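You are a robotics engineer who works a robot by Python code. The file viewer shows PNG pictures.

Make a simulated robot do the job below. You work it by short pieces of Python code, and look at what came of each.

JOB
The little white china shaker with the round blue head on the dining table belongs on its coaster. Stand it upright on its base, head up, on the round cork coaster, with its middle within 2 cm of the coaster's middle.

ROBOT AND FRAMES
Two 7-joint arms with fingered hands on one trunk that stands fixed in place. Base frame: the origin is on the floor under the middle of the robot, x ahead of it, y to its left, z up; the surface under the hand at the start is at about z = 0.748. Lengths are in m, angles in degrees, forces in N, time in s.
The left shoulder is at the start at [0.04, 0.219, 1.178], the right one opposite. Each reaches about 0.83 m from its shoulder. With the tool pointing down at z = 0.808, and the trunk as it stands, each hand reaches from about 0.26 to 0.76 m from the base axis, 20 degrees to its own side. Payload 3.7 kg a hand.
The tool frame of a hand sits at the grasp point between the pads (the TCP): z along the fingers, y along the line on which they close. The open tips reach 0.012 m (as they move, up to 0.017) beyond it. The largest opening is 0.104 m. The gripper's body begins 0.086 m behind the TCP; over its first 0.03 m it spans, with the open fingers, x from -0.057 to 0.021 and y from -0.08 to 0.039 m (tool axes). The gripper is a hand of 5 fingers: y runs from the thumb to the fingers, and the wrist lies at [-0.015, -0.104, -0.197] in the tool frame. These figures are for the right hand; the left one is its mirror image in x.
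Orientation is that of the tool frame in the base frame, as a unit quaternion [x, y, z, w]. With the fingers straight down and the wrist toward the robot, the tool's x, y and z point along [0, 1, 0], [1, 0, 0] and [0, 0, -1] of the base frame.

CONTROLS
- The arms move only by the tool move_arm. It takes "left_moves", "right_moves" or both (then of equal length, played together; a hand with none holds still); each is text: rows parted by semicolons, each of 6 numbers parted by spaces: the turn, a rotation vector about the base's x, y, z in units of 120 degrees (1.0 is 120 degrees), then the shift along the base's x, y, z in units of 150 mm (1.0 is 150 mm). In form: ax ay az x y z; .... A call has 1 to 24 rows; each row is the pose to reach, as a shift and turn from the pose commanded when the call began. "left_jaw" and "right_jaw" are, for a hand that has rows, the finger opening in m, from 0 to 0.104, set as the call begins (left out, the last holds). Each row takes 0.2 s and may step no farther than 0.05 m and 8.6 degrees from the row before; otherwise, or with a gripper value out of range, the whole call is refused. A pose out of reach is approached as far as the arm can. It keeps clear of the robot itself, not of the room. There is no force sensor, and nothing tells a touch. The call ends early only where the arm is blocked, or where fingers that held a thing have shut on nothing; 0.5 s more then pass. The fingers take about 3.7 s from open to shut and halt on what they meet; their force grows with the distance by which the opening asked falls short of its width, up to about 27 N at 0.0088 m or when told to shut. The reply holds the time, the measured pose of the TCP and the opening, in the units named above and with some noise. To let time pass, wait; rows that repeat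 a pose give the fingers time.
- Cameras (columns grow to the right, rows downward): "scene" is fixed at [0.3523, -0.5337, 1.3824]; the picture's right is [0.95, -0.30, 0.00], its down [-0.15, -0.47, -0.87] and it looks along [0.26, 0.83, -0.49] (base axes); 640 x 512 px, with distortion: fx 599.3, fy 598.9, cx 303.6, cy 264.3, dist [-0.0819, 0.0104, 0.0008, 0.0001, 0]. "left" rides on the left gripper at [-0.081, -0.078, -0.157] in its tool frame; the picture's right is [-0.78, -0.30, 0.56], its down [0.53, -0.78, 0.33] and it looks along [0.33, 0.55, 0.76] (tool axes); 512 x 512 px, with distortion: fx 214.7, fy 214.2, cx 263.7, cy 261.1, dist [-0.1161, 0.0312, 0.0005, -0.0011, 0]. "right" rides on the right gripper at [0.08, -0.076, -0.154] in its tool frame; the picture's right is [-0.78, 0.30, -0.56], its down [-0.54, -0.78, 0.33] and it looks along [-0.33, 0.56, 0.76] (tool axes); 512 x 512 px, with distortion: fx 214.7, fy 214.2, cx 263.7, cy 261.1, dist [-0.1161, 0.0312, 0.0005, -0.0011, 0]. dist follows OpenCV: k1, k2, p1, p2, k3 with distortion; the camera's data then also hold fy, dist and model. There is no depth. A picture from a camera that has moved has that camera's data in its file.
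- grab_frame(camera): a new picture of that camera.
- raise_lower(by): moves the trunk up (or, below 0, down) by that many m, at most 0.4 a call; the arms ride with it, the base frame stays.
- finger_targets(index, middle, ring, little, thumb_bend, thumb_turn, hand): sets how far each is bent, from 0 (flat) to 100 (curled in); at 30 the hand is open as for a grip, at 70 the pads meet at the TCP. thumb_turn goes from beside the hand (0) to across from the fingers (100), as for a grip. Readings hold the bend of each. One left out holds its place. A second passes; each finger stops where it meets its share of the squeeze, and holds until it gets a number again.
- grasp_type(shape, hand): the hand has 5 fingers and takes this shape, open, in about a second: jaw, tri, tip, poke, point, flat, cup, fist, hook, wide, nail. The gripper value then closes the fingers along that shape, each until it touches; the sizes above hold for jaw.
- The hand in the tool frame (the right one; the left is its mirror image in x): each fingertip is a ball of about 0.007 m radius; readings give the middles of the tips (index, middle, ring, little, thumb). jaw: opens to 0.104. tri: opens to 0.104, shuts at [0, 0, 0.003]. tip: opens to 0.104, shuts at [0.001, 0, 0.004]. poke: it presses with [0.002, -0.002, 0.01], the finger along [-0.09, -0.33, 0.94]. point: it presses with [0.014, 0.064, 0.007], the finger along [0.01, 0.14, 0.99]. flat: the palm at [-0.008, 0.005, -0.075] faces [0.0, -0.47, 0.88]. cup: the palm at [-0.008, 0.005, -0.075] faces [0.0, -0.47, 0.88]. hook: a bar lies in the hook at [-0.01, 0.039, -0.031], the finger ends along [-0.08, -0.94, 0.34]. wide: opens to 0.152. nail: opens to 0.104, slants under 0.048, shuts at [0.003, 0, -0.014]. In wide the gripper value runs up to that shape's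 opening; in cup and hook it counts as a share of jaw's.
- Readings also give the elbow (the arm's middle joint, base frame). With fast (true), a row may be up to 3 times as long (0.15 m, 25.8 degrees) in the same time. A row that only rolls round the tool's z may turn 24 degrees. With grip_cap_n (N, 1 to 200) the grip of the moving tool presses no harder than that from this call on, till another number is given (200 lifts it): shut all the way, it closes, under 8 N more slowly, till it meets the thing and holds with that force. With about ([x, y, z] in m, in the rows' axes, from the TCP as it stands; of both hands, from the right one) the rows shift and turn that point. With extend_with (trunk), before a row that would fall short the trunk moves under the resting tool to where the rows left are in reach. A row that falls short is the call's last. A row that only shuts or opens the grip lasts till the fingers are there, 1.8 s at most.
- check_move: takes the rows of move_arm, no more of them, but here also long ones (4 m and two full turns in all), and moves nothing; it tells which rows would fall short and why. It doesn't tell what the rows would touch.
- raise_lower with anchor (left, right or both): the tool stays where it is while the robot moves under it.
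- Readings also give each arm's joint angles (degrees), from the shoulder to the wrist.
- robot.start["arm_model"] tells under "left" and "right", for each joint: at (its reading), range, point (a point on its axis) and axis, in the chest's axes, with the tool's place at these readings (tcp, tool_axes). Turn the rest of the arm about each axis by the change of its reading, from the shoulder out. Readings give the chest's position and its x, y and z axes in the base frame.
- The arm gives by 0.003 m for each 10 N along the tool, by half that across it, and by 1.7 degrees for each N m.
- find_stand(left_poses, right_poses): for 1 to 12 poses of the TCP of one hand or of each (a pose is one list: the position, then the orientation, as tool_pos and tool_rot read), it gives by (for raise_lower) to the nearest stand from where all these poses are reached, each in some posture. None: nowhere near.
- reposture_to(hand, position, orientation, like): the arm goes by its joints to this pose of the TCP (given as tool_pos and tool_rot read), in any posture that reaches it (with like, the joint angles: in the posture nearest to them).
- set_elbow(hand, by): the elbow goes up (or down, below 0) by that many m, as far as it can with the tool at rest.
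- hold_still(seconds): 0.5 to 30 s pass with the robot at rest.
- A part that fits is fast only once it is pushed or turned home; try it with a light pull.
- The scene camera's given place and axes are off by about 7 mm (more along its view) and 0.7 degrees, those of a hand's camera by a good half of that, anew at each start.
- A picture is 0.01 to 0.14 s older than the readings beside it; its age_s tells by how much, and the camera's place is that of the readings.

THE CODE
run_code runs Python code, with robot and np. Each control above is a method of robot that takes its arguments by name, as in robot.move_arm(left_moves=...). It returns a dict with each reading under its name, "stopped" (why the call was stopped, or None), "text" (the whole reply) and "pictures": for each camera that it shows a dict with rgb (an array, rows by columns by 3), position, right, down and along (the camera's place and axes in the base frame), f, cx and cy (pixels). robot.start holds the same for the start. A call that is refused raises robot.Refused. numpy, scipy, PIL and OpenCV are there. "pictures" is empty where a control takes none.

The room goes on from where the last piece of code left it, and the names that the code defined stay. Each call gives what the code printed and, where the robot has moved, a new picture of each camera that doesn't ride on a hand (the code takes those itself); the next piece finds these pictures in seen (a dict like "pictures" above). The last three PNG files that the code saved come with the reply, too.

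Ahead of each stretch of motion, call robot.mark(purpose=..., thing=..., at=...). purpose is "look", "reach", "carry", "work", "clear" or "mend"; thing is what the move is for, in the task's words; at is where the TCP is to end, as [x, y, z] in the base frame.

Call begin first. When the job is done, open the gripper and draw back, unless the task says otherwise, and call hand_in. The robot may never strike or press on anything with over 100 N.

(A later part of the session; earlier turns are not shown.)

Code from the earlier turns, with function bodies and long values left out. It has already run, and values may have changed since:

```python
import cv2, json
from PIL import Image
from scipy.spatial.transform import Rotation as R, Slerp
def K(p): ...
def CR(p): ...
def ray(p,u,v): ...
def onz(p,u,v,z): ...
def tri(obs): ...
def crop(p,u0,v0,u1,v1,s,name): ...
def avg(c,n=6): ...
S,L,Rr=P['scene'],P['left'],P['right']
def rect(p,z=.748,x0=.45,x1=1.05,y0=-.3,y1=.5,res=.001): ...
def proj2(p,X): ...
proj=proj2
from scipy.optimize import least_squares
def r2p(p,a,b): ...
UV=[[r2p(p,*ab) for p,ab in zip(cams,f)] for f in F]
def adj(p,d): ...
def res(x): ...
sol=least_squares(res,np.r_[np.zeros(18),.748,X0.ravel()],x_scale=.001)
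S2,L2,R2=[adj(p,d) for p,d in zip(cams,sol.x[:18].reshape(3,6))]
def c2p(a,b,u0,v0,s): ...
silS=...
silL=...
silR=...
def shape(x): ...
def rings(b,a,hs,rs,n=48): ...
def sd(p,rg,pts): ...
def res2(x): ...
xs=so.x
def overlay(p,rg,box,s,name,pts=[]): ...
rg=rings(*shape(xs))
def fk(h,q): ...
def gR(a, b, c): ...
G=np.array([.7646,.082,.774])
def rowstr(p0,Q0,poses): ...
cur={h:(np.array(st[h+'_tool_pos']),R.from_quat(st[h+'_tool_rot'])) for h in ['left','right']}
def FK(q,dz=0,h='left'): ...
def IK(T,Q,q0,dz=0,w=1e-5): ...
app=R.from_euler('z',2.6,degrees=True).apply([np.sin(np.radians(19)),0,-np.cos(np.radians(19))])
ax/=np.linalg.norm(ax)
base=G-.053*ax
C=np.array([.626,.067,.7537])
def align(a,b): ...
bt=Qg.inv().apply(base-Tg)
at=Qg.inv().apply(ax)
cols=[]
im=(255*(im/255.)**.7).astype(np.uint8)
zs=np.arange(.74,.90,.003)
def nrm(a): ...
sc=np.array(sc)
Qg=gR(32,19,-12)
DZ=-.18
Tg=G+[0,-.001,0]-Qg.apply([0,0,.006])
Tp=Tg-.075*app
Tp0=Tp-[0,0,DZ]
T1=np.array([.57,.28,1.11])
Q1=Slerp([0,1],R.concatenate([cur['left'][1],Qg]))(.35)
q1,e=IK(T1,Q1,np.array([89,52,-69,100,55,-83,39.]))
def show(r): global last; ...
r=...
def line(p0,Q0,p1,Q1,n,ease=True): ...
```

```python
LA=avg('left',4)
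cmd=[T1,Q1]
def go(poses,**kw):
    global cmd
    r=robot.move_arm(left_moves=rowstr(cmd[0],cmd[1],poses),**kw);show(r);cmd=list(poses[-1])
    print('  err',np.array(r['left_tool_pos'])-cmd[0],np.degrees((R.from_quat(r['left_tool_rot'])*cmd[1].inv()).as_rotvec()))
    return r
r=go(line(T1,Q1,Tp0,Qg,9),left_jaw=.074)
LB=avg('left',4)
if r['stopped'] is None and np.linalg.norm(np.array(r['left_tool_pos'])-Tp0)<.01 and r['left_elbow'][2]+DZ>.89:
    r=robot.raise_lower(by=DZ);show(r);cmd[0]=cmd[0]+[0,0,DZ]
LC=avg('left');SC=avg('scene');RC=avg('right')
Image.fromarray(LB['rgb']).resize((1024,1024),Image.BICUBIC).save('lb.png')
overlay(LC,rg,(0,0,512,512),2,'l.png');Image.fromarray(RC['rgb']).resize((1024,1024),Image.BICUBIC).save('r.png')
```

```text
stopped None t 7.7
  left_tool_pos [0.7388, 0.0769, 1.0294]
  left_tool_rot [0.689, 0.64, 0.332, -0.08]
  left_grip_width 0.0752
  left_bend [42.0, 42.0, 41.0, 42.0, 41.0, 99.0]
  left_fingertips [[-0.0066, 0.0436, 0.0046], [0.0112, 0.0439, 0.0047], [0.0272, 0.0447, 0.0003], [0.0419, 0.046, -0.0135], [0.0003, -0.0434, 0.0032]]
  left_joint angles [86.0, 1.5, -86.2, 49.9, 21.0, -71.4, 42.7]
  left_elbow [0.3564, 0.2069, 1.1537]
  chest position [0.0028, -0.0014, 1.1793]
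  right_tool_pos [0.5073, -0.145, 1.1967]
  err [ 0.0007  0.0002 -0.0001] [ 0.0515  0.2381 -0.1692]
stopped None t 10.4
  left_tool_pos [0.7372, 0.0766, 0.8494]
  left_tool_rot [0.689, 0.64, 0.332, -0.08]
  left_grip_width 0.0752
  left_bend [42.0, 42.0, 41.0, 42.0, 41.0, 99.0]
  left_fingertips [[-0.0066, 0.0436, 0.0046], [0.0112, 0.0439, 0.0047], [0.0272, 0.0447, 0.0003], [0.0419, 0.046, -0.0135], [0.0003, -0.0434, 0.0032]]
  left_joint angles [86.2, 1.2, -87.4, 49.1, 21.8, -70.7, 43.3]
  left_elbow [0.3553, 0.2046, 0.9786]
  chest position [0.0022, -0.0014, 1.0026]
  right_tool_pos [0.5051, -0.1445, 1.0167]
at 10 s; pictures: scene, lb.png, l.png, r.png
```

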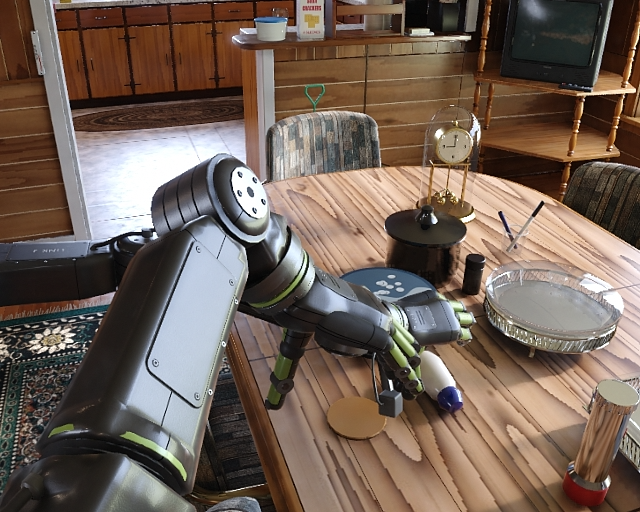

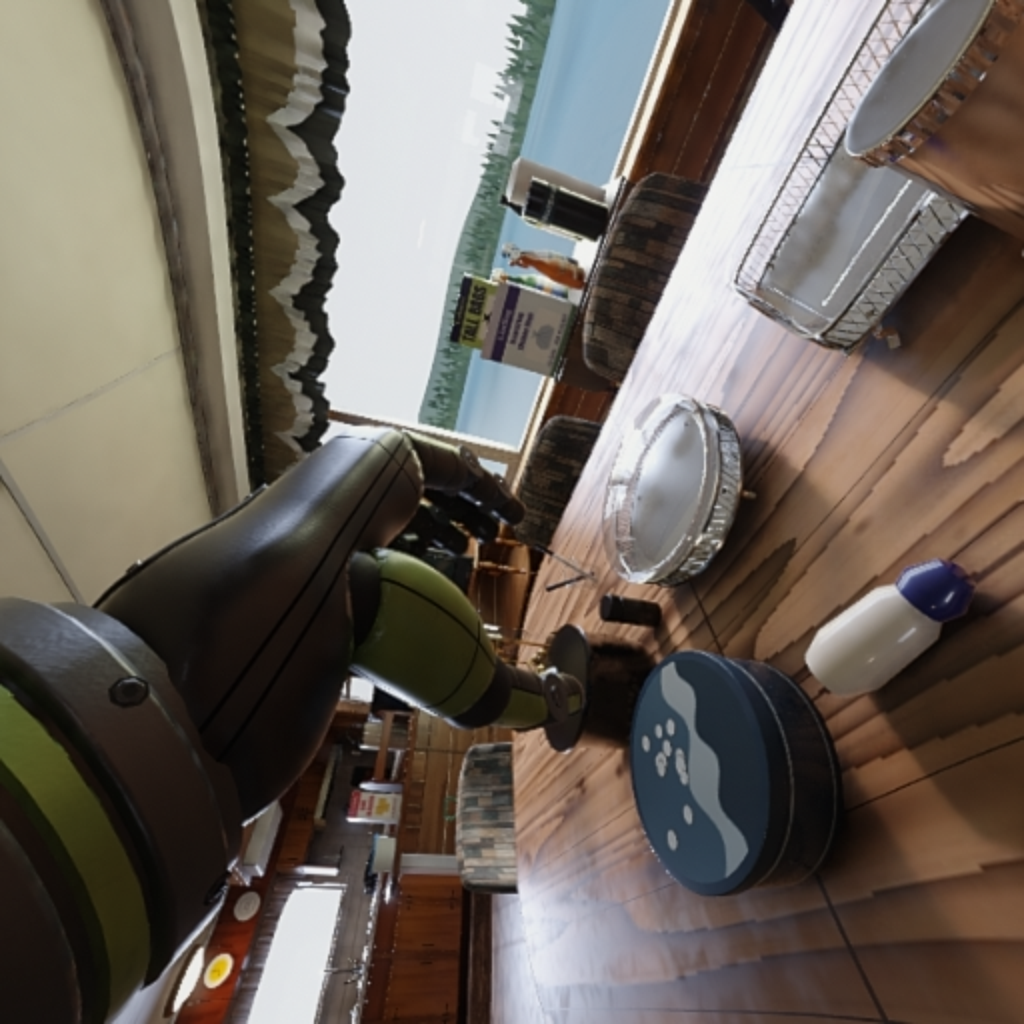

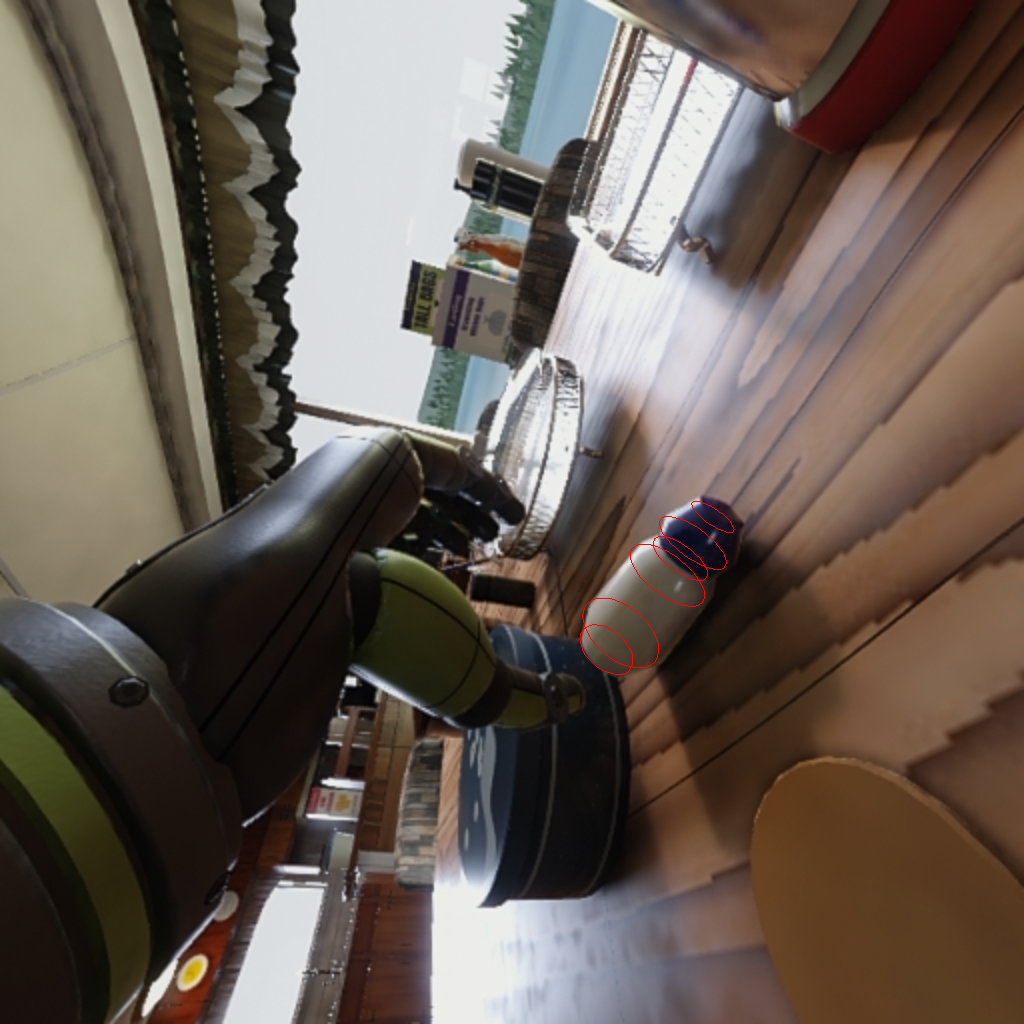

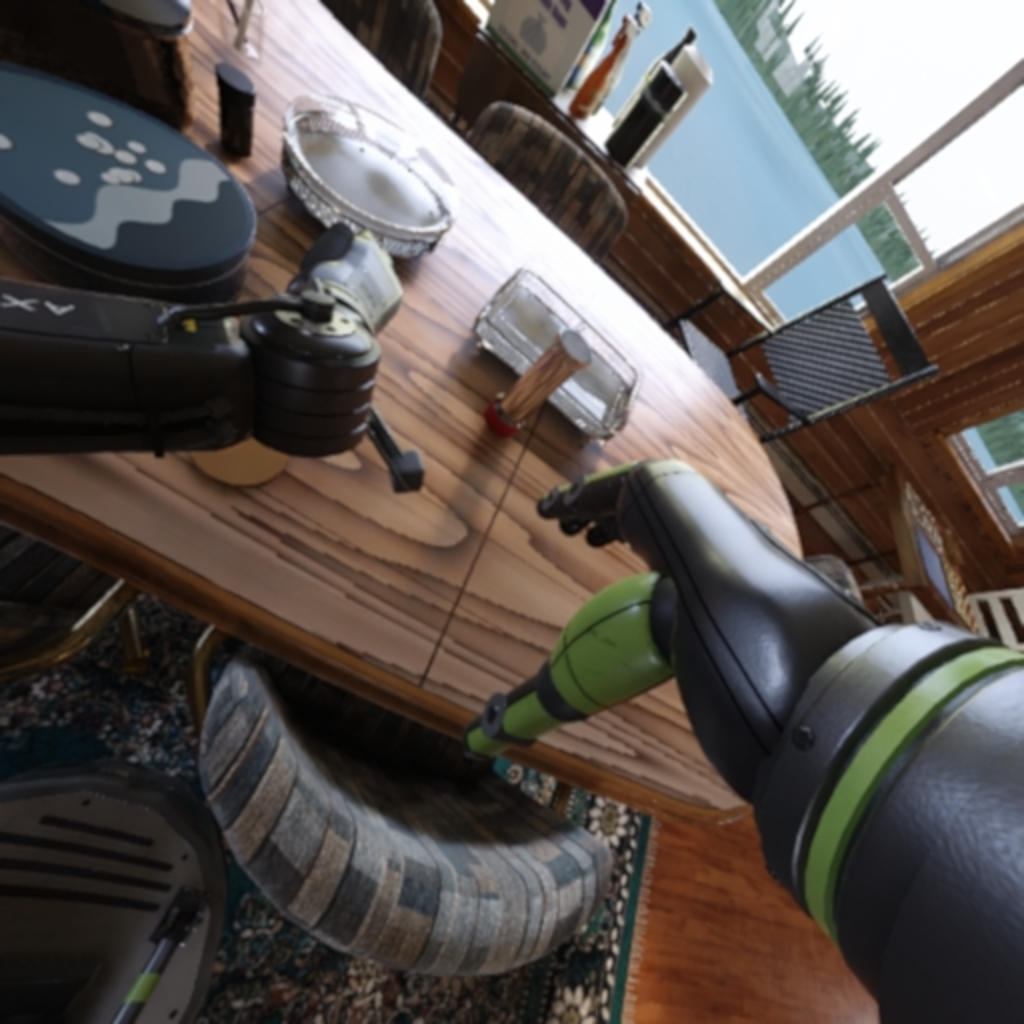

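```python
XF=sol.x[19:].reshape(-1,3)
def match(p,ref,X,hw=.022,sr=.014):
    res=.0005
    def patch(q,m):
        n=int(round(m/res));g=np.arange(-n,n+1)*res;A,B=np.meshgrid(X[0]+g,X[1]+g,indexing='ij')
        uv=proj(q,np.stack([A.ravel(),B.ravel(),np.full(A.size,X[2])],1)).astype(np.float32)
        im=cv2.remap(q['rgb'],uv[:,0].reshape(A.shape),uv[:,1].reshape(A.shape),cv2.INTER_CUBIC)
        g=np.log(cv2.cvtColor(im,cv2.COLOR_RGB2GRAY).astype(np.float32)+10);return cv2.GaussianBlur(g,(0,0),2.5)-cv2.GaussianBlur(g,(0,0),14)
    a=patch(ref,hw);b=patch(p,hw+sr);m=cv2.matchTemplate(b,a,cv2.TM_CCOEFF_NORMED);i,j=np.unravel_index(m.argmax(),m.shape)
    d=(np.array([i,j])-(m.shape[0]-1)/2)*res
    return proj(p,X+[d[0],d[1],0])[0],m.max(),d
views=[('S',S,0),('L',L,1),('R',Rr,2),('LA',LA,1),('LB',LB,1),('LC',LC,1),('RC',RC,2)]
OBS=[]
for vi,(n,p,ci) in enumerate(views):
    s=n+': '
    for k,X in enumerate(XF):
        uv=proj(p,X)[0]
        if not(15<uv[0]<p['rgb'].shape[1]-15 and 15<uv[1]<497):continue
        uv,sc_,d=match(p,S2,X,hw=.05 if k==11 else .022)
        s+='%d(%.2f %.1f %.1f) '%(k,sc_,d[0]*1e3,d[1]*1e3)
        if sc_>.72:OBS.append((vi,k,uv))
    print(s)
crop(LC,230,220,390,380,7,'l.png');crop(LB,390,265,500,360,10,'lb.png');Image.fromarray(LA['rgb']).resize((1024,1024),Image.BICUBIC).save('r.png')
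```

```text
S: 0(0.99 0.5 5.5) 1(0.99 0.0 4.5) 2(0.99 0.5 5.0) 3(0.99 1.5 7.5) 4(0.99 1.5 8.5) 5(0.98 1.0 6.5) 6(0.98 0.5 5.0) 7(0.99 2.5 7.5) 8(0.98 2.5 7.0) 9(0.90 2.0 6.5) 10(0.96 2.0 6.0) 11(0.97 1.0 6.0) 
L: 0(0.96 5.5 -10.5) 1(0.94 10.0 -10.5) 2(0.91 11.5 -8.0) 3(0.96 2.0 -4.0) 4(0.84 1.0 -2.0) 5(0.94 2.5 -9.5) 6(0.81 8.0 -14.0) 7(0.84 7.0 -2.0) 8(0.96 7.0 -3.0) 9(0.87 9.5 -2.5) 10(0.93 9.5 -3.5) 11(0.59 3.0 -7.0) 
R: 0(0.94 -2.0 -6.0) 1(0.92 -4.0 -5.5) 2(0.86 -5.0 -5.0) 3(0.94 -0.5 -8.0) 5(0.91 -0.5 -9.5) 6(0.82 -3.0 -5.0) 7(0.93 -3.5 -11.5) 8(0.96 -3.5 -10.5) 9(0.85 -5.0 -11.0) 10(0.93 -5.0 -10.5) 11(0.78 -1.0 -6.0) 
LA: 1(0.97 7.5 -10.0) 2(0.95 9.5 -7.5) 3(0.97 0.5 -4.0) 4(0.85 0.0 -2.0) 6(0.90 6.0 -12.5) 7(0.89 4.5 -1.5) 8(0.97 5.0 -2.5) 9(0.88 7.0 -2.0) 10(0.93 7.5 -3.0) 11(0.43 1.5 2.0) 
LB: 1(0.98 -2.0 -7.0) 2(0.97 0.0 -5.5) 7(0.91 -2.5 0.5) 8(0.97 -2.0 -0.5) 9(0.88 -0.5 1.0) 10(0.94 -1.0 -0.5) 
LC: 1(0.92 -1.0 -7.0) 2(0.93 3.5 -3.0) 6(0.89 -3.0 -7.0) 7(0.60 1.5 14.0) 8(0.82 0.5 12.0) 9(0.39 3.0 14.0) 10(0.29 5.0 11.5) 11(0.19 14.0 -6.0) 
RC: 0(0.74 -4.0 -7.0) 1(0.94 -7.5 -7.0) 2(0.34 -8.0 -14.0) 3(0.15 -1.5 -14.0) 5(0.92 -1.5 -11.5) 6(0.33 12.0 -14.0) 8(0.68 -5.5 -14.0) 9(0.71 -8.0 -14.0) 10(0.86 -8.0 -14.0) 11(0.35 -3.0 -8.0)
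at 10 s; pictures: l.png, lb.png, r.png
```

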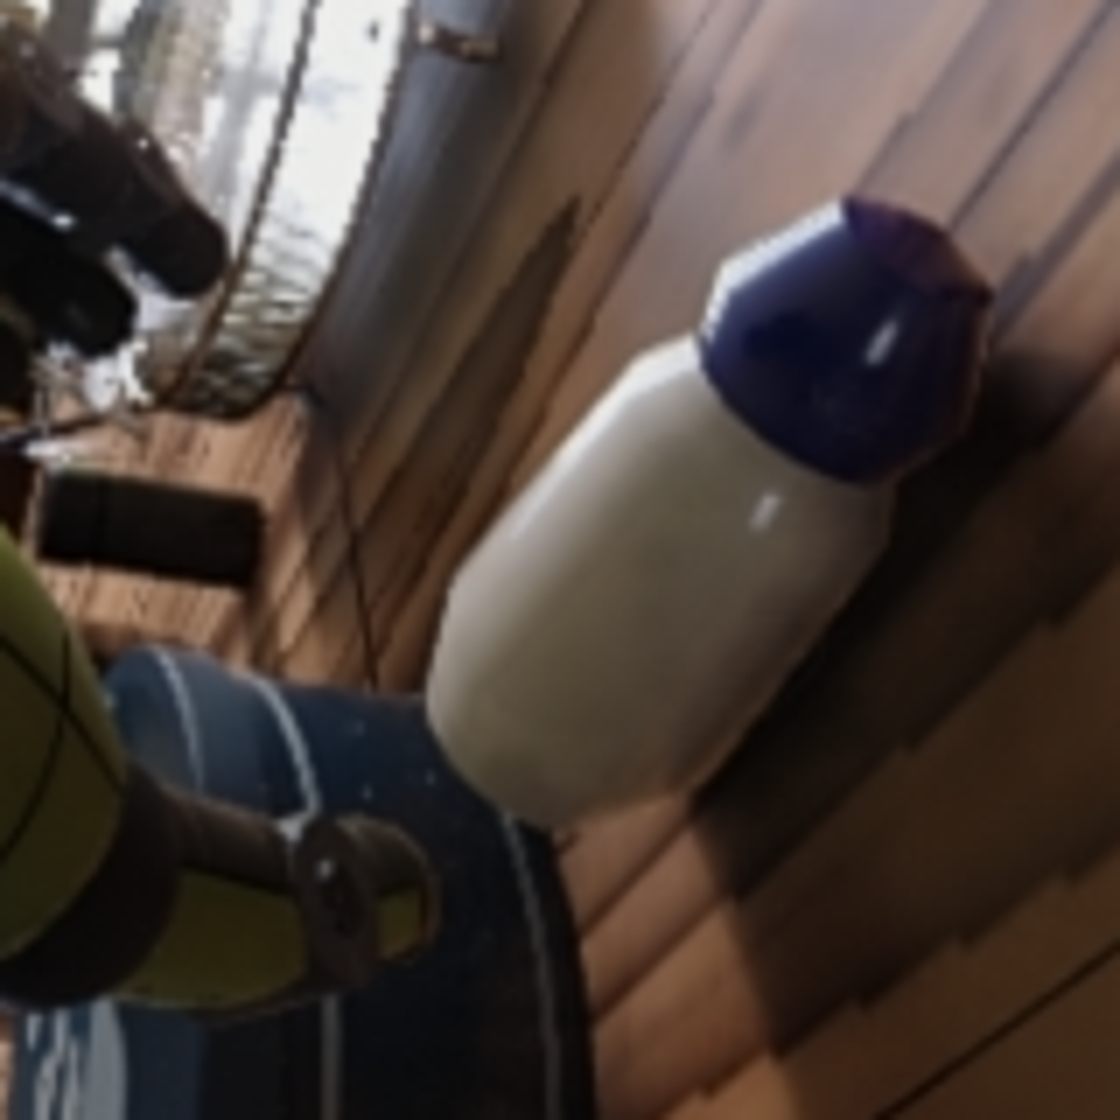

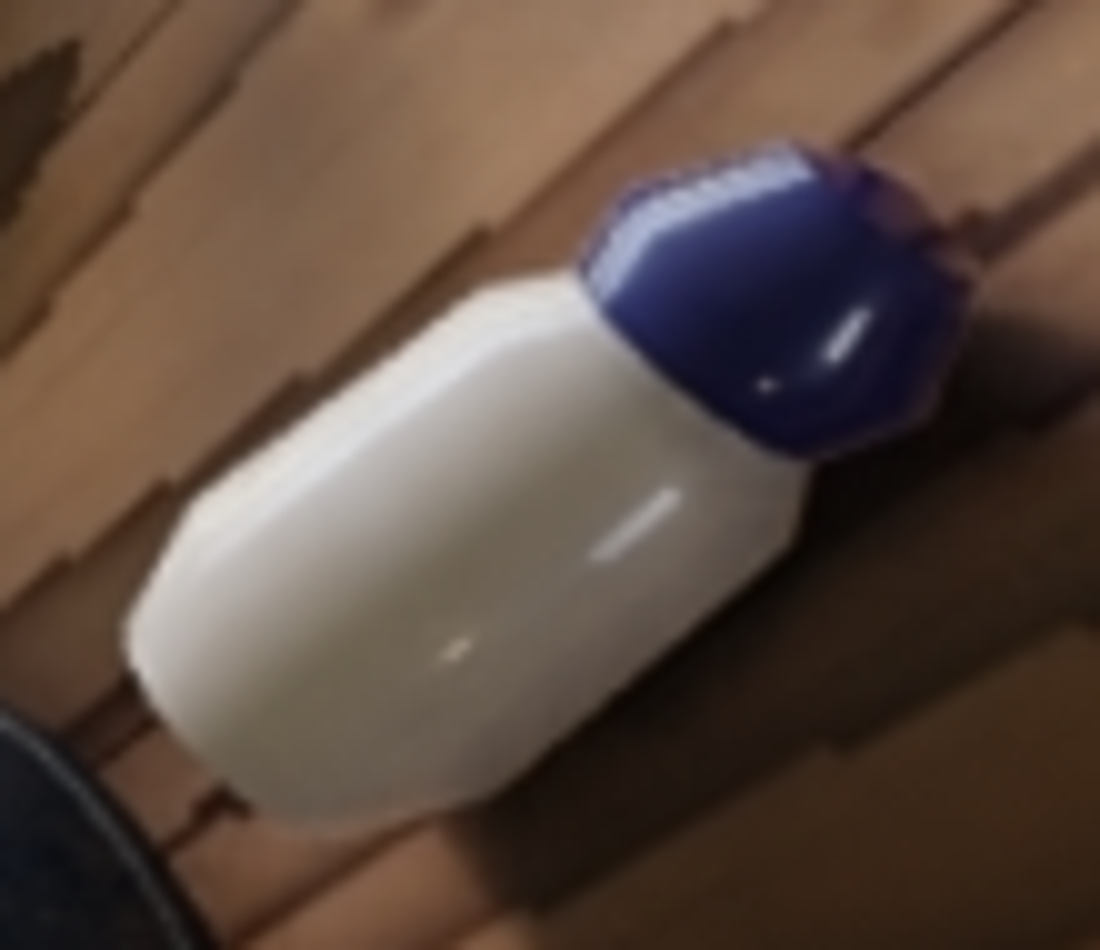

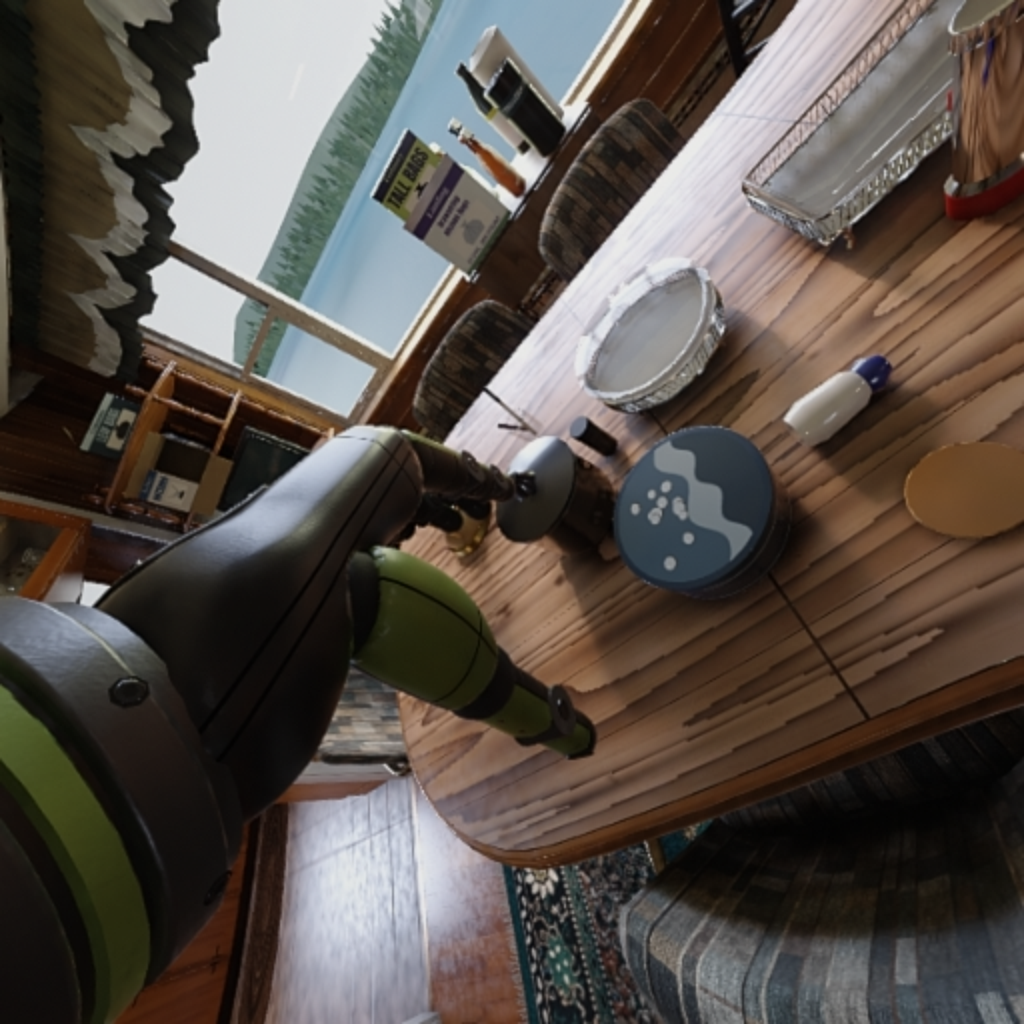

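```python
def adjc(p,d,e=np.zeros(6)):
    M=CR(p);return adj(p,np.r_[M@d[:3],M@d[3:]]+e)
O=[o for o in OBS if not(o[0]==6 and o[1]==10) and o[1]!=11]+[(i,11,UV[11][i]) for i in range(3)]
silC=[c2p(a,b,230,220,7) for a,b in [(845,196),(785,227),(722,265),(700,325),(665,344),(632,361),(540,470),(454,580),(436,645),(428,715),(475,785),(550,828),(620,810),(690,783),(790,668),(886,545),(892,505),(930,455),(968,418),(982,355),(992,293),(945,230),(895,208)]]
silB=[c2p(a,b,390,265,10) for a,b in [(785,140),(700,163),(622,192),(590,240),(530,277),(478,287),(335,390),(192,497),(155,565),(125,635),(175,745),(300,828),(395,820),(488,795),(640,672),(795,542),(806,490),(870,440),(920,418),(950,350),(975,275),(900,180)]]
cst=[((a+.5)/2-.5,(b+.5)/2-.5) for a,b in [(752,850),(765,796),(790,768),(830,757),(880,766),(940,803),(1000,862),(765,945),(790,1010)]]
x1=np.r_[xs[:16],.004]
def shape2(x):
    b,a,hs,rs=shape(x);return b,a,np.r_[hs,hs[-1]+x[16]],np.r_[rs,.001]
Tn=np.array(last['left_tool_pos']);Qn=R.from_quat(last['left_tool_rot']);ft=Tn+Qn.apply(np.array(last['left_fingertips']))
ftuv=np.array([c2p(185,255,230,220,7),c2p(98,315,230,220,7)])
print('tips pred',(proj(LC,ft)-[230,220]+.5)*7)
nv=len(views)
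def unpack(x): return x[:18].reshape(3,6),x[18],x[19:55].reshape(-1,3),x[55:72],x[72],x[73:].reshape(nv,6)
def res3(x):
    d,zt,X,xx,rc,E=unpack(x);r=[]
    V=[adjc(p,d[ci],E[i]) for i,(n,p,ci) in enumerate(views)]
    for vi,k,uv in O:r+=list((proj(V[vi],X[k])[0]-uv)/.5)
    for i in range(3):
        s=1 if i==0 else .55;r+=list(d[i,:3]/(.005*s))+list(d[i,3:]/np.radians(.5*s))
    r+=list((E[:,:3]/.0004).ravel())+list((E[:,3:]/.0012).ravel())
    r+=list((X[:7,2]-zt)/.0003)+[(zt-.748)/.003]
    b,a,hs,rs=shape2(xx);g=rings(b,a,hs,rs)
    for vi,sil,sg in[(0,silS,.6),(1,silL,.6),(2,silR,.8),(4,silB,.5),(5,silC,.5)]:r+=list(sd(V[vi],g,sil)/sg)
    r+=[(g[1][:,2].min()-zt)/.0005,(g[2][:,2].min()-zt)/.0005]+list((xx-x1)[5:]/.005)
    r+=[(np.linalg.norm(onz(V[5],u,v,X[11,2])-X[11])-rc)/.0006 for u,v in cst]+[(rc-.045)/.001]
    r+=list(((proj(V[5],ft[:2])-ftuv)/1.5).ravel())
    return np.array(r)
s3=least_squares(res3,np.r_[np.zeros(18),.75,XF.ravel(),x1,.045,np.zeros(nv*6)],x_scale=.001,loss='soft_l1',max_nfev=25)
D,zt,XF2,xs2,rc,E=unpack(s3.x);print(s3.cost,len(s3.fun),D,zt,XF2[11],rc,xs2,sep='\n')
overlay(adjc(LC,D[1],E[5]),rings(*shape2(xs2)),(230,220,390,380),7,'l.png',ft)
```

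```text
tips pred [[ 206.9478  289.1541]
 [ 114.924   351.4169]
 [  16.4405  393.2492]
 [-118.8194  410.0693]
 [ 366.9204  898.4471]]
39.80191691798308
299
[[-0.0012  0.0028 -0.0068 -0.002  -0.0025 -0.0039]
 [ 0.0018  0.0025  0.0092 -0.0107  0.0051  0.0025]
 [-0.0016 -0.0019 -0.0115 -0.0009 -0.0002  0.0017]]
0.748067941376413
[0.6208 0.0682 0.7528]
0.04505955635633935
[ 0.7606  0.1366  0.7758  0.0377 -0.0888  0.0212  0.0709  0.0792  0.0913
  0.1076  0.0191  0.0259  0.0221  0.0166  0.0196  0.0123  0.0047]
at 10 s; pictures: l.png
```

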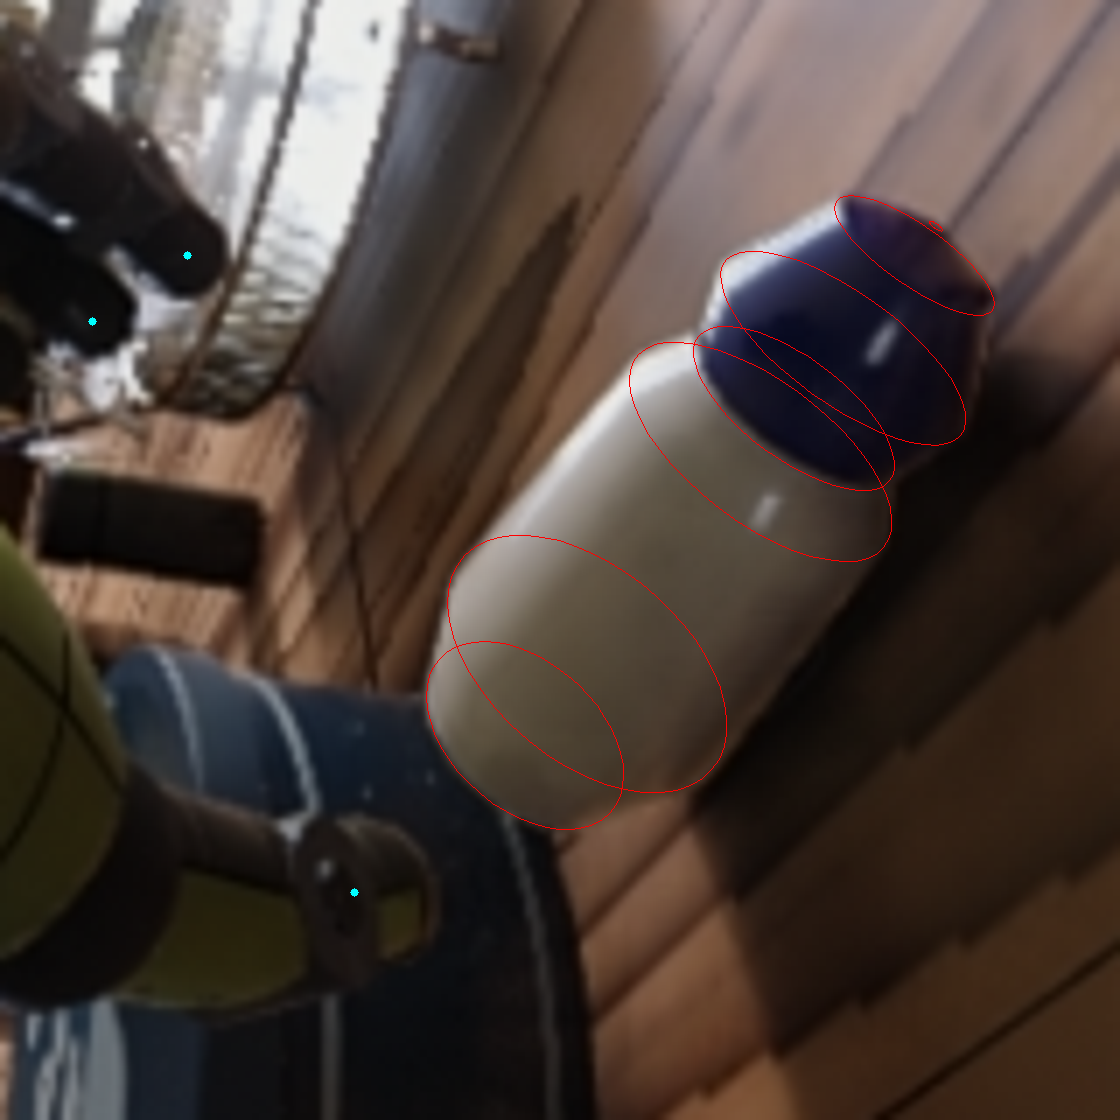

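```python
b0,a0,HS,RS=shape2(xs2);C=XF2[11].copy()
G=b0+.053*a0
Tg=G-Qg.apply([0,0,.004])+np.array([.002,0,.001])
tips=np.array(last['left_fingertips'])
for op in [.066,.048,.03]:
    t=tips.copy();t[:4,1]-=(.0752-op)/2;t[4,1]+=(.0752-op)/2
    W=Tg+Qg.apply(t);h=(W-b0)@a0;rad=W-b0-np.outer(h,a0)
    print(op,'z',W[:,2],'h',h,'gap',np.linalg.norm(rad,axis=1)-np.interp(h,HS,RS)-.007,'ang',np.degrees(np.arctan2(rad[:,2],rad[:,0])).round())
print(Tg,cmd[0],'cam',Tg+Qg.apply([-.081,-.078,-.157]))
print(IK(Tg,Qg,np.array(last['left_joint angles']),-.18))
ps=line(cmd[0],Qg,Tg,Qg,7)
print(robot.check_move(left_moves=rowstr(*cmd,ps))['text'])
```

```text
0.066 z [0.7804 0.7903 0.8029 0.8221 0.7605] h [0.0652 0.0496 0.0377 0.0313 0.0464] gap [0.0103 0.0122 0.0167 0.0273 0.0051] ang [  15.   26.   39.   56. -162.]
0.048 z [0.7775 0.7875 0.8    0.8192 0.7634] h [0.0636 0.0481 0.0362 0.0298 0.048 ] gap [ 0.0014  0.0033  0.0083  0.0203 -0.0037] ang [  14.   28.   43.   61. -163.]
0.03 z [0.7747 0.7846 0.7972 0.8164 0.7663] h [0.0621 0.0465 0.0346 0.0282 0.0495] gap [-0.0076 -0.0055  0.0002  0.0139 -0.0124] ang [  11.   31.   50.   69. -164.]
[0.7632 0.0817 0.7752] [0.7381 0.0767 0.8495] cam [ 0.6379 -0.0565  0.8254]
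(array([ 80.0736,  -7.2162, -89.9071,  28.2044,  18.6291, -56.7505,
        45.1695]), np.float64(3.940693038971763e-06))
every row is in reach
left fingertips at the last pose, as now bent (base frame): [[0.806, 0.071, 0.782], [0.806, 0.085, 0.792], [0.804, 0.096, 0.804], [0.8, 0.101, 0.824], [0.724, 0.09, 0.759]]
at 10 s; pictures: scene
```

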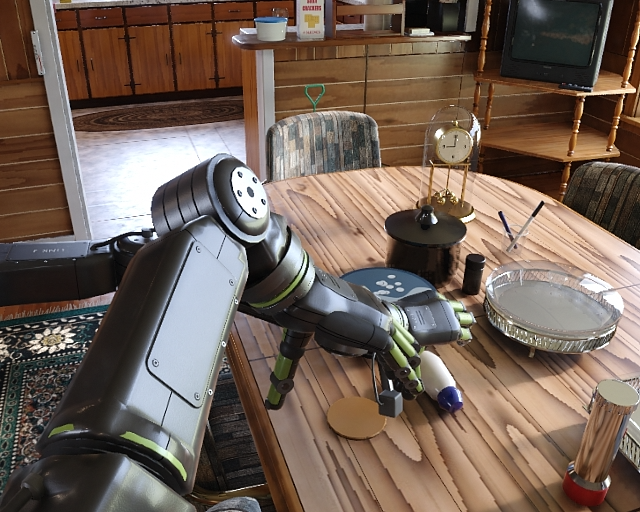

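```python
Tg=G-Qg.apply([0,0,.004])+np.array([.001,0,.001])
robot.mark(purpose='reach',thing='white china shaker with the blue head',at=[float(v) for v in Tg])
r=go(line(cmd[0],Qg,Tg,Qg,7),left_jaw=.068)
LD=avg('left',4)
def ftw(r): return np.array(r['left_tool_pos'])+R.from_quat(r['left_tool_rot']).apply(np.array(r['left_fingertips']))
print(ftw(r))
overlay(adjc(LD,D[1]),rings(*shape2(xs2)),(200,220,360,380),7,'l.png',ftw(r))
SD=avg('scene',4);overlay(adjc(SD,D[0]),[],(370,310,500,440),8,'s.png',ftw(r))
```

```text
stopped None t 12.1
  left_tool_pos [0.7615, 0.0814, 0.7756]
  left_tool_rot [0.689, 0.64, 0.332, -0.08]
  left_grip_width 0.0709
  left_bend [44.0, 44.0, 44.0, 44.0, 42.0, 99.0]
  left_fingertips [[-0.0059, 0.0413, 0.0044], [0.0114, 0.041, 0.0037], [0.0277, 0.0423, -0.0003], [0.042, 0.0436, -0.0128], [0.0008, -0.042, 0.0021]]
  left_joint angles [79.4, -6.1, -88.6, 30.5, 17.1, -57.7, 45.3]
  left_elbow [0.3476, 0.1683, 0.9426]
  chest position [0.0024, -0.0017, 1.0025]
  right_tool_pos [0.5061, -0.1459, 1.0156]
  err [-0.0007 -0.0003  0.0004] [ 0.0515  0.2381 -0.1692]
[[0.8019 0.0719 0.7819]
 [0.8007 0.0859 0.792 ]
 [0.7998 0.097  0.8046]
 [0.7961 0.102  0.8226]
 [0.723  0.0903 0.7612]]
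at 12 s; pictures: scene, l.png, s.png
```

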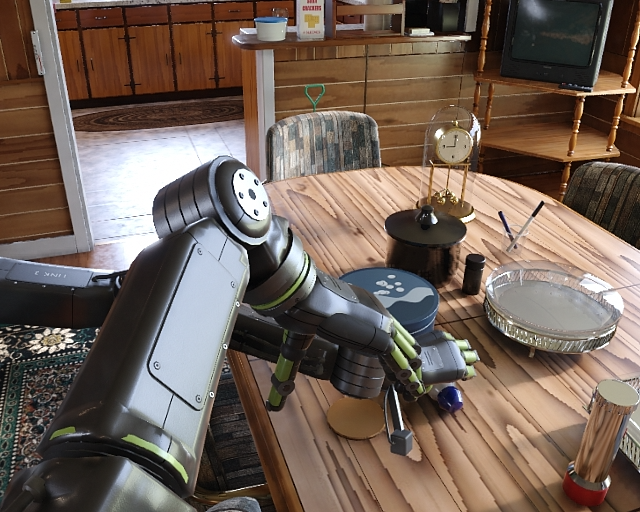

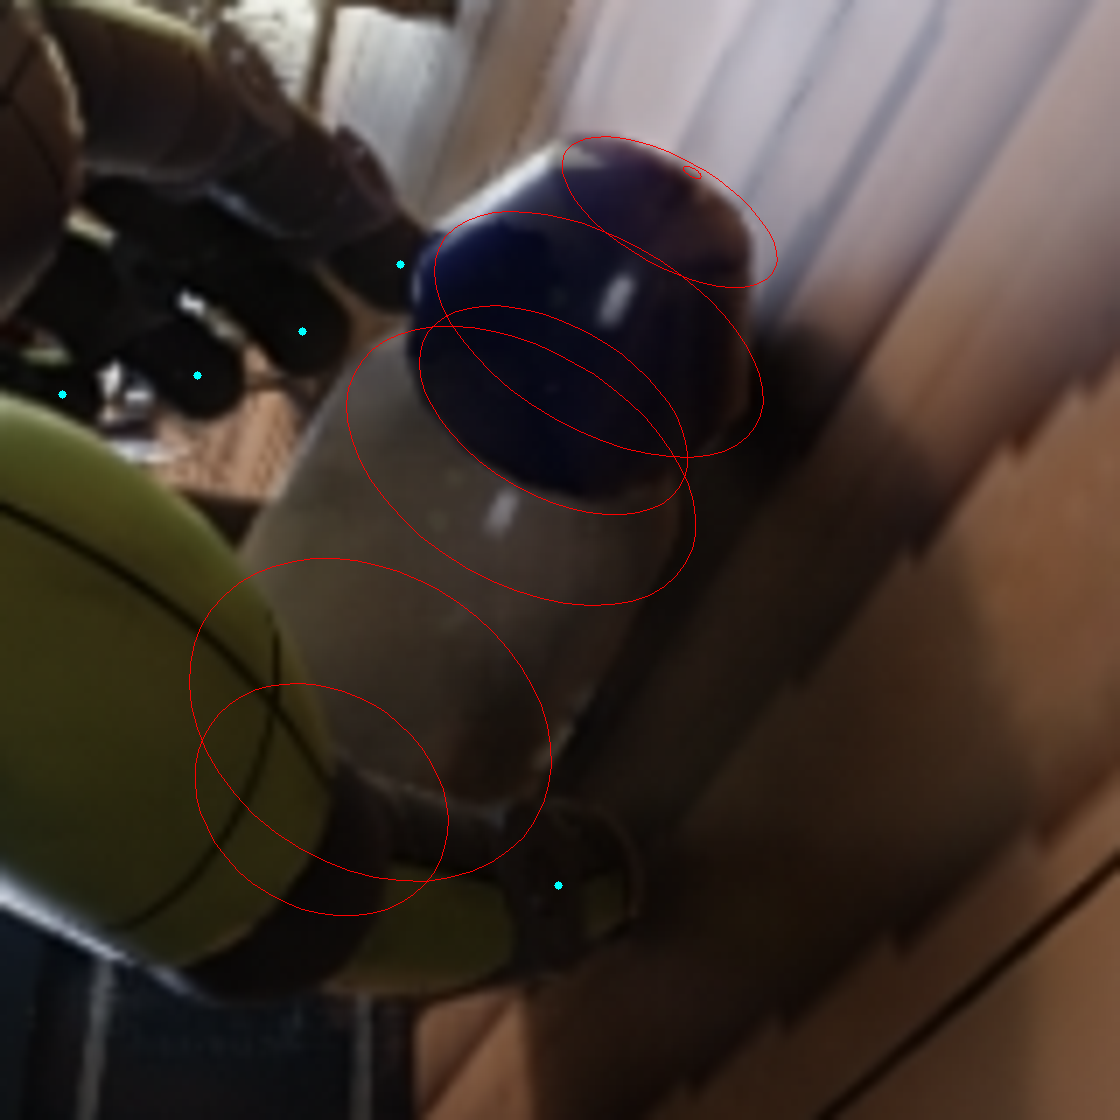

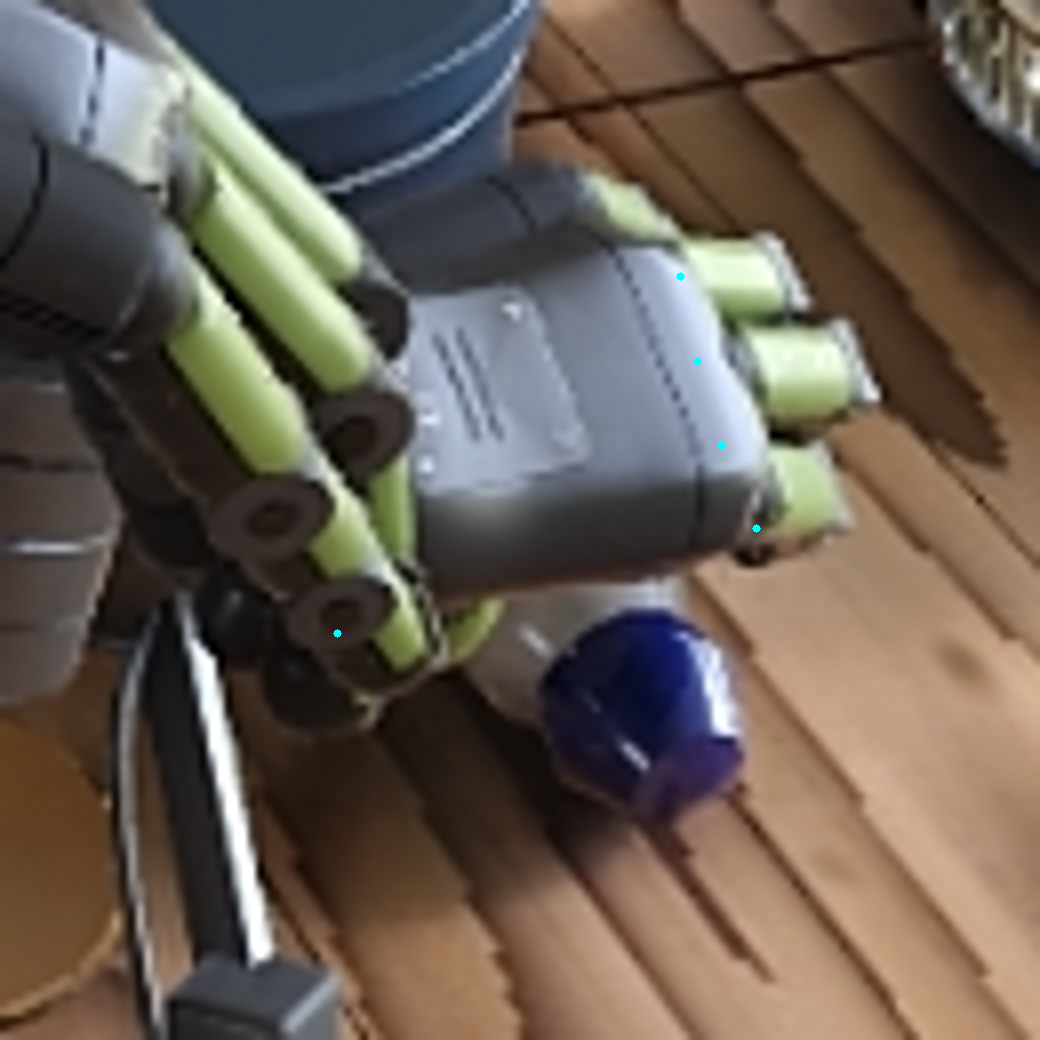

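```python
r=go([tuple(cmd)],left_jaw=.022,grip_cap_n=20)
print(r['text'][-300:])
LE=avg('left',4);print(ftw(r))
overlay(adjc(LE,D[1]),rings(*shape2(xs2)),(200,220,360,380),7,'l.png',ftw(r))
```

```text
stopped None t 13.4
  left_tool_pos [0.7616, 0.0818, 0.7756]
  left_tool_rot [0.689, 0.64, 0.332, -0.08]
  left_grip_width 0.0369
  left_bend [55.0, 56.0, 61.0, 60.0, 55.0, 100.0]
  left_fingertips [[-0.0066, 0.0259, 0.0044], [0.0127, 0.0249, 0.0042], [0.0278, 0.0197, -0.0007], [0.0434, 0.0221, -0.0118], [0.0003, -0.03, 0.0035]]
  left_joint angles [79.4, -6.0, -88.6, 30.6, 17.1, -57.8, 45.3]
  left_elbow [0.3476, 0.1683, 0.9426]
  chest position [0.0024, -0.0017, 1.0025]
  right_tool_pos [0.5061, -0.1458, 1.0155]
  err [-0.0006  0.0001  0.0004] [ 0.0515  0.2381 -0.1692]
89.4, 100.4, -95.9, 87.3, -118.9]
right_elbow: [0.2641, -0.4069, 1.1271]
left joints allow a turn about the tool's z of: [40.0, -10.0]
trunk travel left (down, up): [-0.235, 0.236]
chest position: [0.0024, -0.0017, 1.0025]
chest axes: [[1.0, 0.0, -0.0025], [0.0, 1.0, 0.0012], [0.0025, -0.0012, 1.0]]
[[0.7876 0.0743 0.7767]
 [0.7859 0.0904 0.7873]
 [0.7787 0.1011 0.7979]
 [0.7764 0.1077 0.8159]
 [0.7348 0.089  0.7637]]
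at 13 s; pictures: scene, l.png
```

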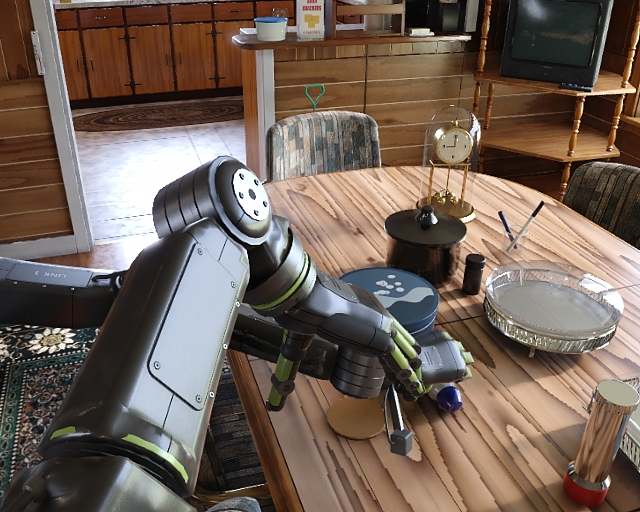

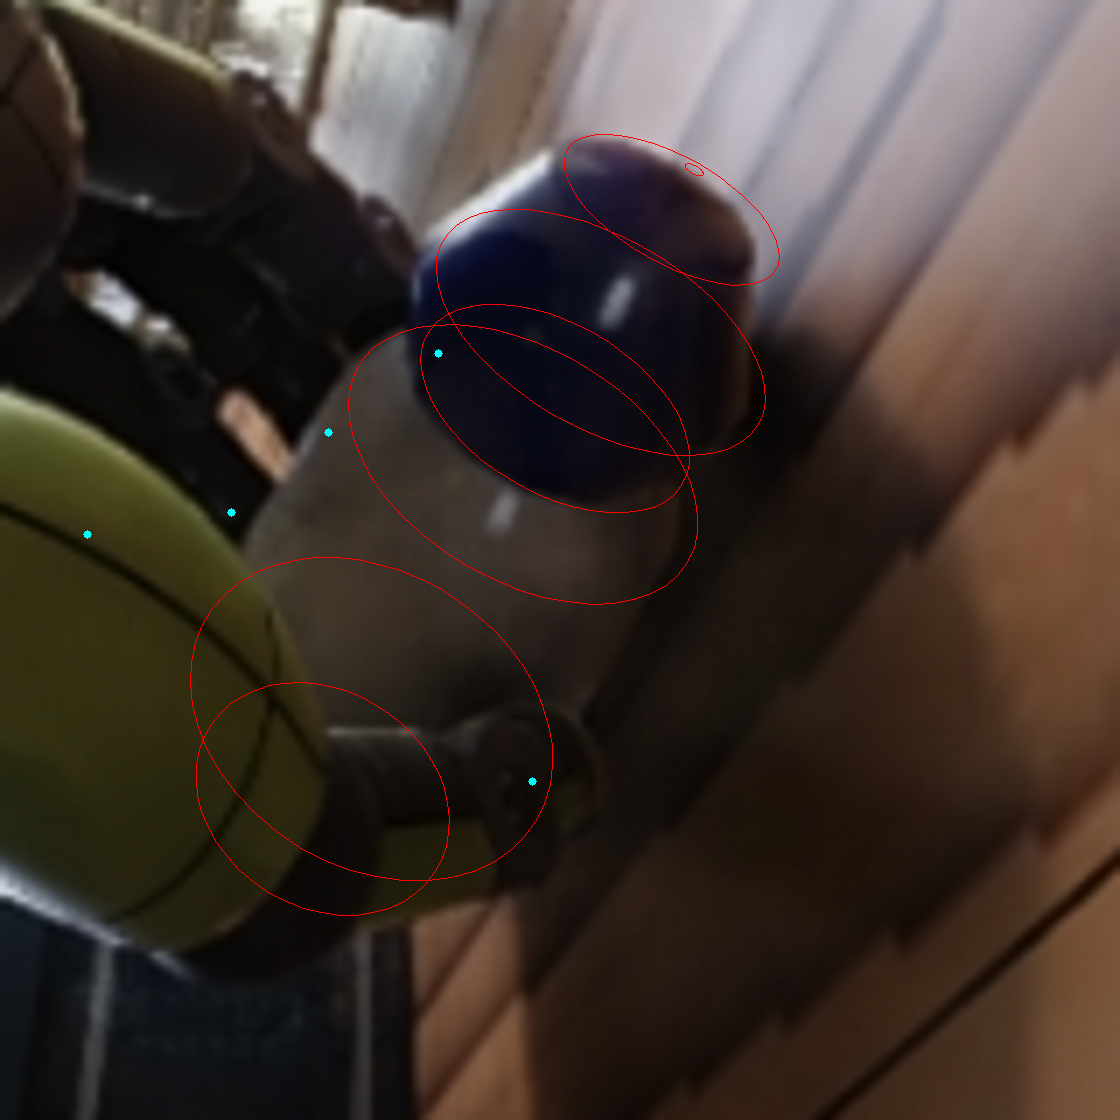

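```python
Tn=np.array(last['left_tool_pos']);Qn=R.from_quat(last['left_tool_rot'])
bt=Qn.inv().apply(b0-Tn);at=Qn.inv().apply(a0);print(bt,at)
Z=np.array([0,0,1.]);qg=np.array(last['left_joint angles'])
for dz in [-.18,-.1,0]:
  for yaw in [0,15,30]:
    Qp=R.from_euler('z',yaw,degrees=True)*align(a0,Z)*Qn;T=C-Qp.apply(bt)
    q=qg.copy();m6=[]
    for p_,Q_ in line(Tg+[0,0,dz+.18],Qg,T+[0,0,.03],Qp,10)+[(T,Qp)]:
        q,e=IK(p_,Q_,q,dz);m6.append(q[5])
    pts=FK(q,dz)[2];print(dz,yaw,q.round(),round(e,4),'elbow',pts[3],'wrist',pts[5],'max j6',round(max(m6)),'knuckle',T+Qp.apply([.05,.05,-.04]))
```

```text
[ 0.0455 -0.0101  0.0288] [-0.8752  0.1752 -0.4508]
-0.18 0 [ 43.  36. -49. 100.  18. -34. 102.] 0.0 elbow [0.231  0.394  0.8132] wrist [0.4438 0.1988 0.865 ] max j6 -34 knuckle [0.6477 0.1471 0.7904]
-0.18 15 [ 43.  32. -54. 105.  -5. -53. 123.] 0.0 elbow [0.2387 0.3742 0.8038] wrist [0.4161 0.1485 0.865 ] max j6 -53 knuckle [0.6264 0.1514 0.7904]
-0.18 30 [ 47.  26. -61. 105. -16. -74. 135.] 0.0 elbow [0.2616 0.3436 0.8065] wrist [0.4023 0.0928 0.865 ] max j6 -62 knuckle [0.6047 0.15   0.7904]
-0.1 0 [ 35.  32. -49.  91.   8. -23. 104.] 0.0 elbow [0.2104 0.3765 0.8603] wrist [0.4438 0.1988 0.865 ] max j6 -23 knuckle [0.6477 0.1471 0.7904]
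-0.1 15 [ 35.  30. -54.  96. -17. -43. 130.] 0.0 elbow [0.2143 0.3613 0.8531] wrist [0.4161 0.1485 0.865 ] max j6 -43 knuckle [0.6264 0.1514 0.7904]
-0.1 30 [ 41.  25. -65.  96. -25. -66. 144.] 0.0 elbow [0.24   0.3372 0.8605] wrist [0.4023 0.0928 0.865 ] max j6 -61 knuckle [0.6047 0.15   0.7904]
0 0 [ 28.  24. -45.  74.  -2.  -8. 104.] 0.0 elbow [0.1908 0.3354 0.9233] wrist [0.4438 0.1988 0.865 ] max j6 -8 knuckle [0.6477 0.1471 0.7904]
0 15 [ 27.  23. -51.  80. -38. -30. 144.] 0.0 elbow [0.1886 0.3262 0.918 ] wrist [0.4161 0.1485 0.865 ] max j6 -30 knuckle [0.6264 0.1514 0.7904]
0 30 [ 36.  21. -68.  80. -38. -57. 159.] 0.0 elbow [0.2232 0.3141 0.9359] wrist [0.4023 0.0927 0.865 ] max j6 -57 knuckle [0.6047 0.15   0.7904]
at 13 s; pictures: none, as the robot has not moved
```

```python
Qp=R.from_euler('z',14,degrees=True)*align(a0,Z)*Qn;Tpl=C-Qp.apply(bt)
robot.mark(purpose='carry',thing='white china shaker to the cork coaster',at=[float(v) for v in Tpl])
r=robot.raise_lower(by=.18);show(r);cmd[0]=cmd[0]+[0,0,.18]
LF=avg('left',4)
def held(r):
    T=np.array(r['left_tool_pos']);Q=R.from_quat(r['left_tool_rot']);return rings(T+Q.apply(bt),Q.apply(at),HS,RS)
overlay(adjc(LF,D[1]),held(r),(200,220,360,380),7,'l.png',ftw(r))
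Th=Tpl+[0,0,.035];n=18
ps=[]
for (p_,Q_),t in zip(line(cmd[0],cmd[1],Th,Qp,n),np.arange(1,n+1)/n):
    ps.append((p_+[0,0,.03*np.sin(np.pi*t)],Q_))
print(robot.check_move(left_moves=rowstr(*cmd,ps+[(Tpl,Qp)]))['text'])
```

```text
stopped None t 16.2
  left_tool_pos [0.7639, 0.0812, 0.9536]
  left_tool_rot [0.689, 0.64, 0.332, -0.08]
  left_grip_width 0.0344
  left_bend [56.0, 57.0, 62.0, 61.0, 55.0, 100.0]
  left_fingertips [[-0.007, 0.025, 0.0039], [0.011, 0.0244, 0.0037], [0.0268, 0.0185, -0.0005], [0.0427, 0.0206, -0.0125], [-0.0008, -0.0303, 0.0034]]
  left_joint angles [79.6, -6.0, -89.7, 30.7, 17.8, -57.7, 45.9]
  left_elbow [0.3468, 0.1658, 1.1215]
  chest position [0.0028, -0.0014, 1.1827]
  right_tool_pos [0.505, -0.1452, 1.1952]
every row is in reach
left fingertips at the last pose, as now bent (base frame): [[0.642, 0.081, 0.816], [0.639, 0.089, 0.8], [0.63, 0.096, 0.787], [0.622, 0.113, 0.778], [0.597, 0.053, 0.801]]
at 16 s; pictures: scene, l.png
```

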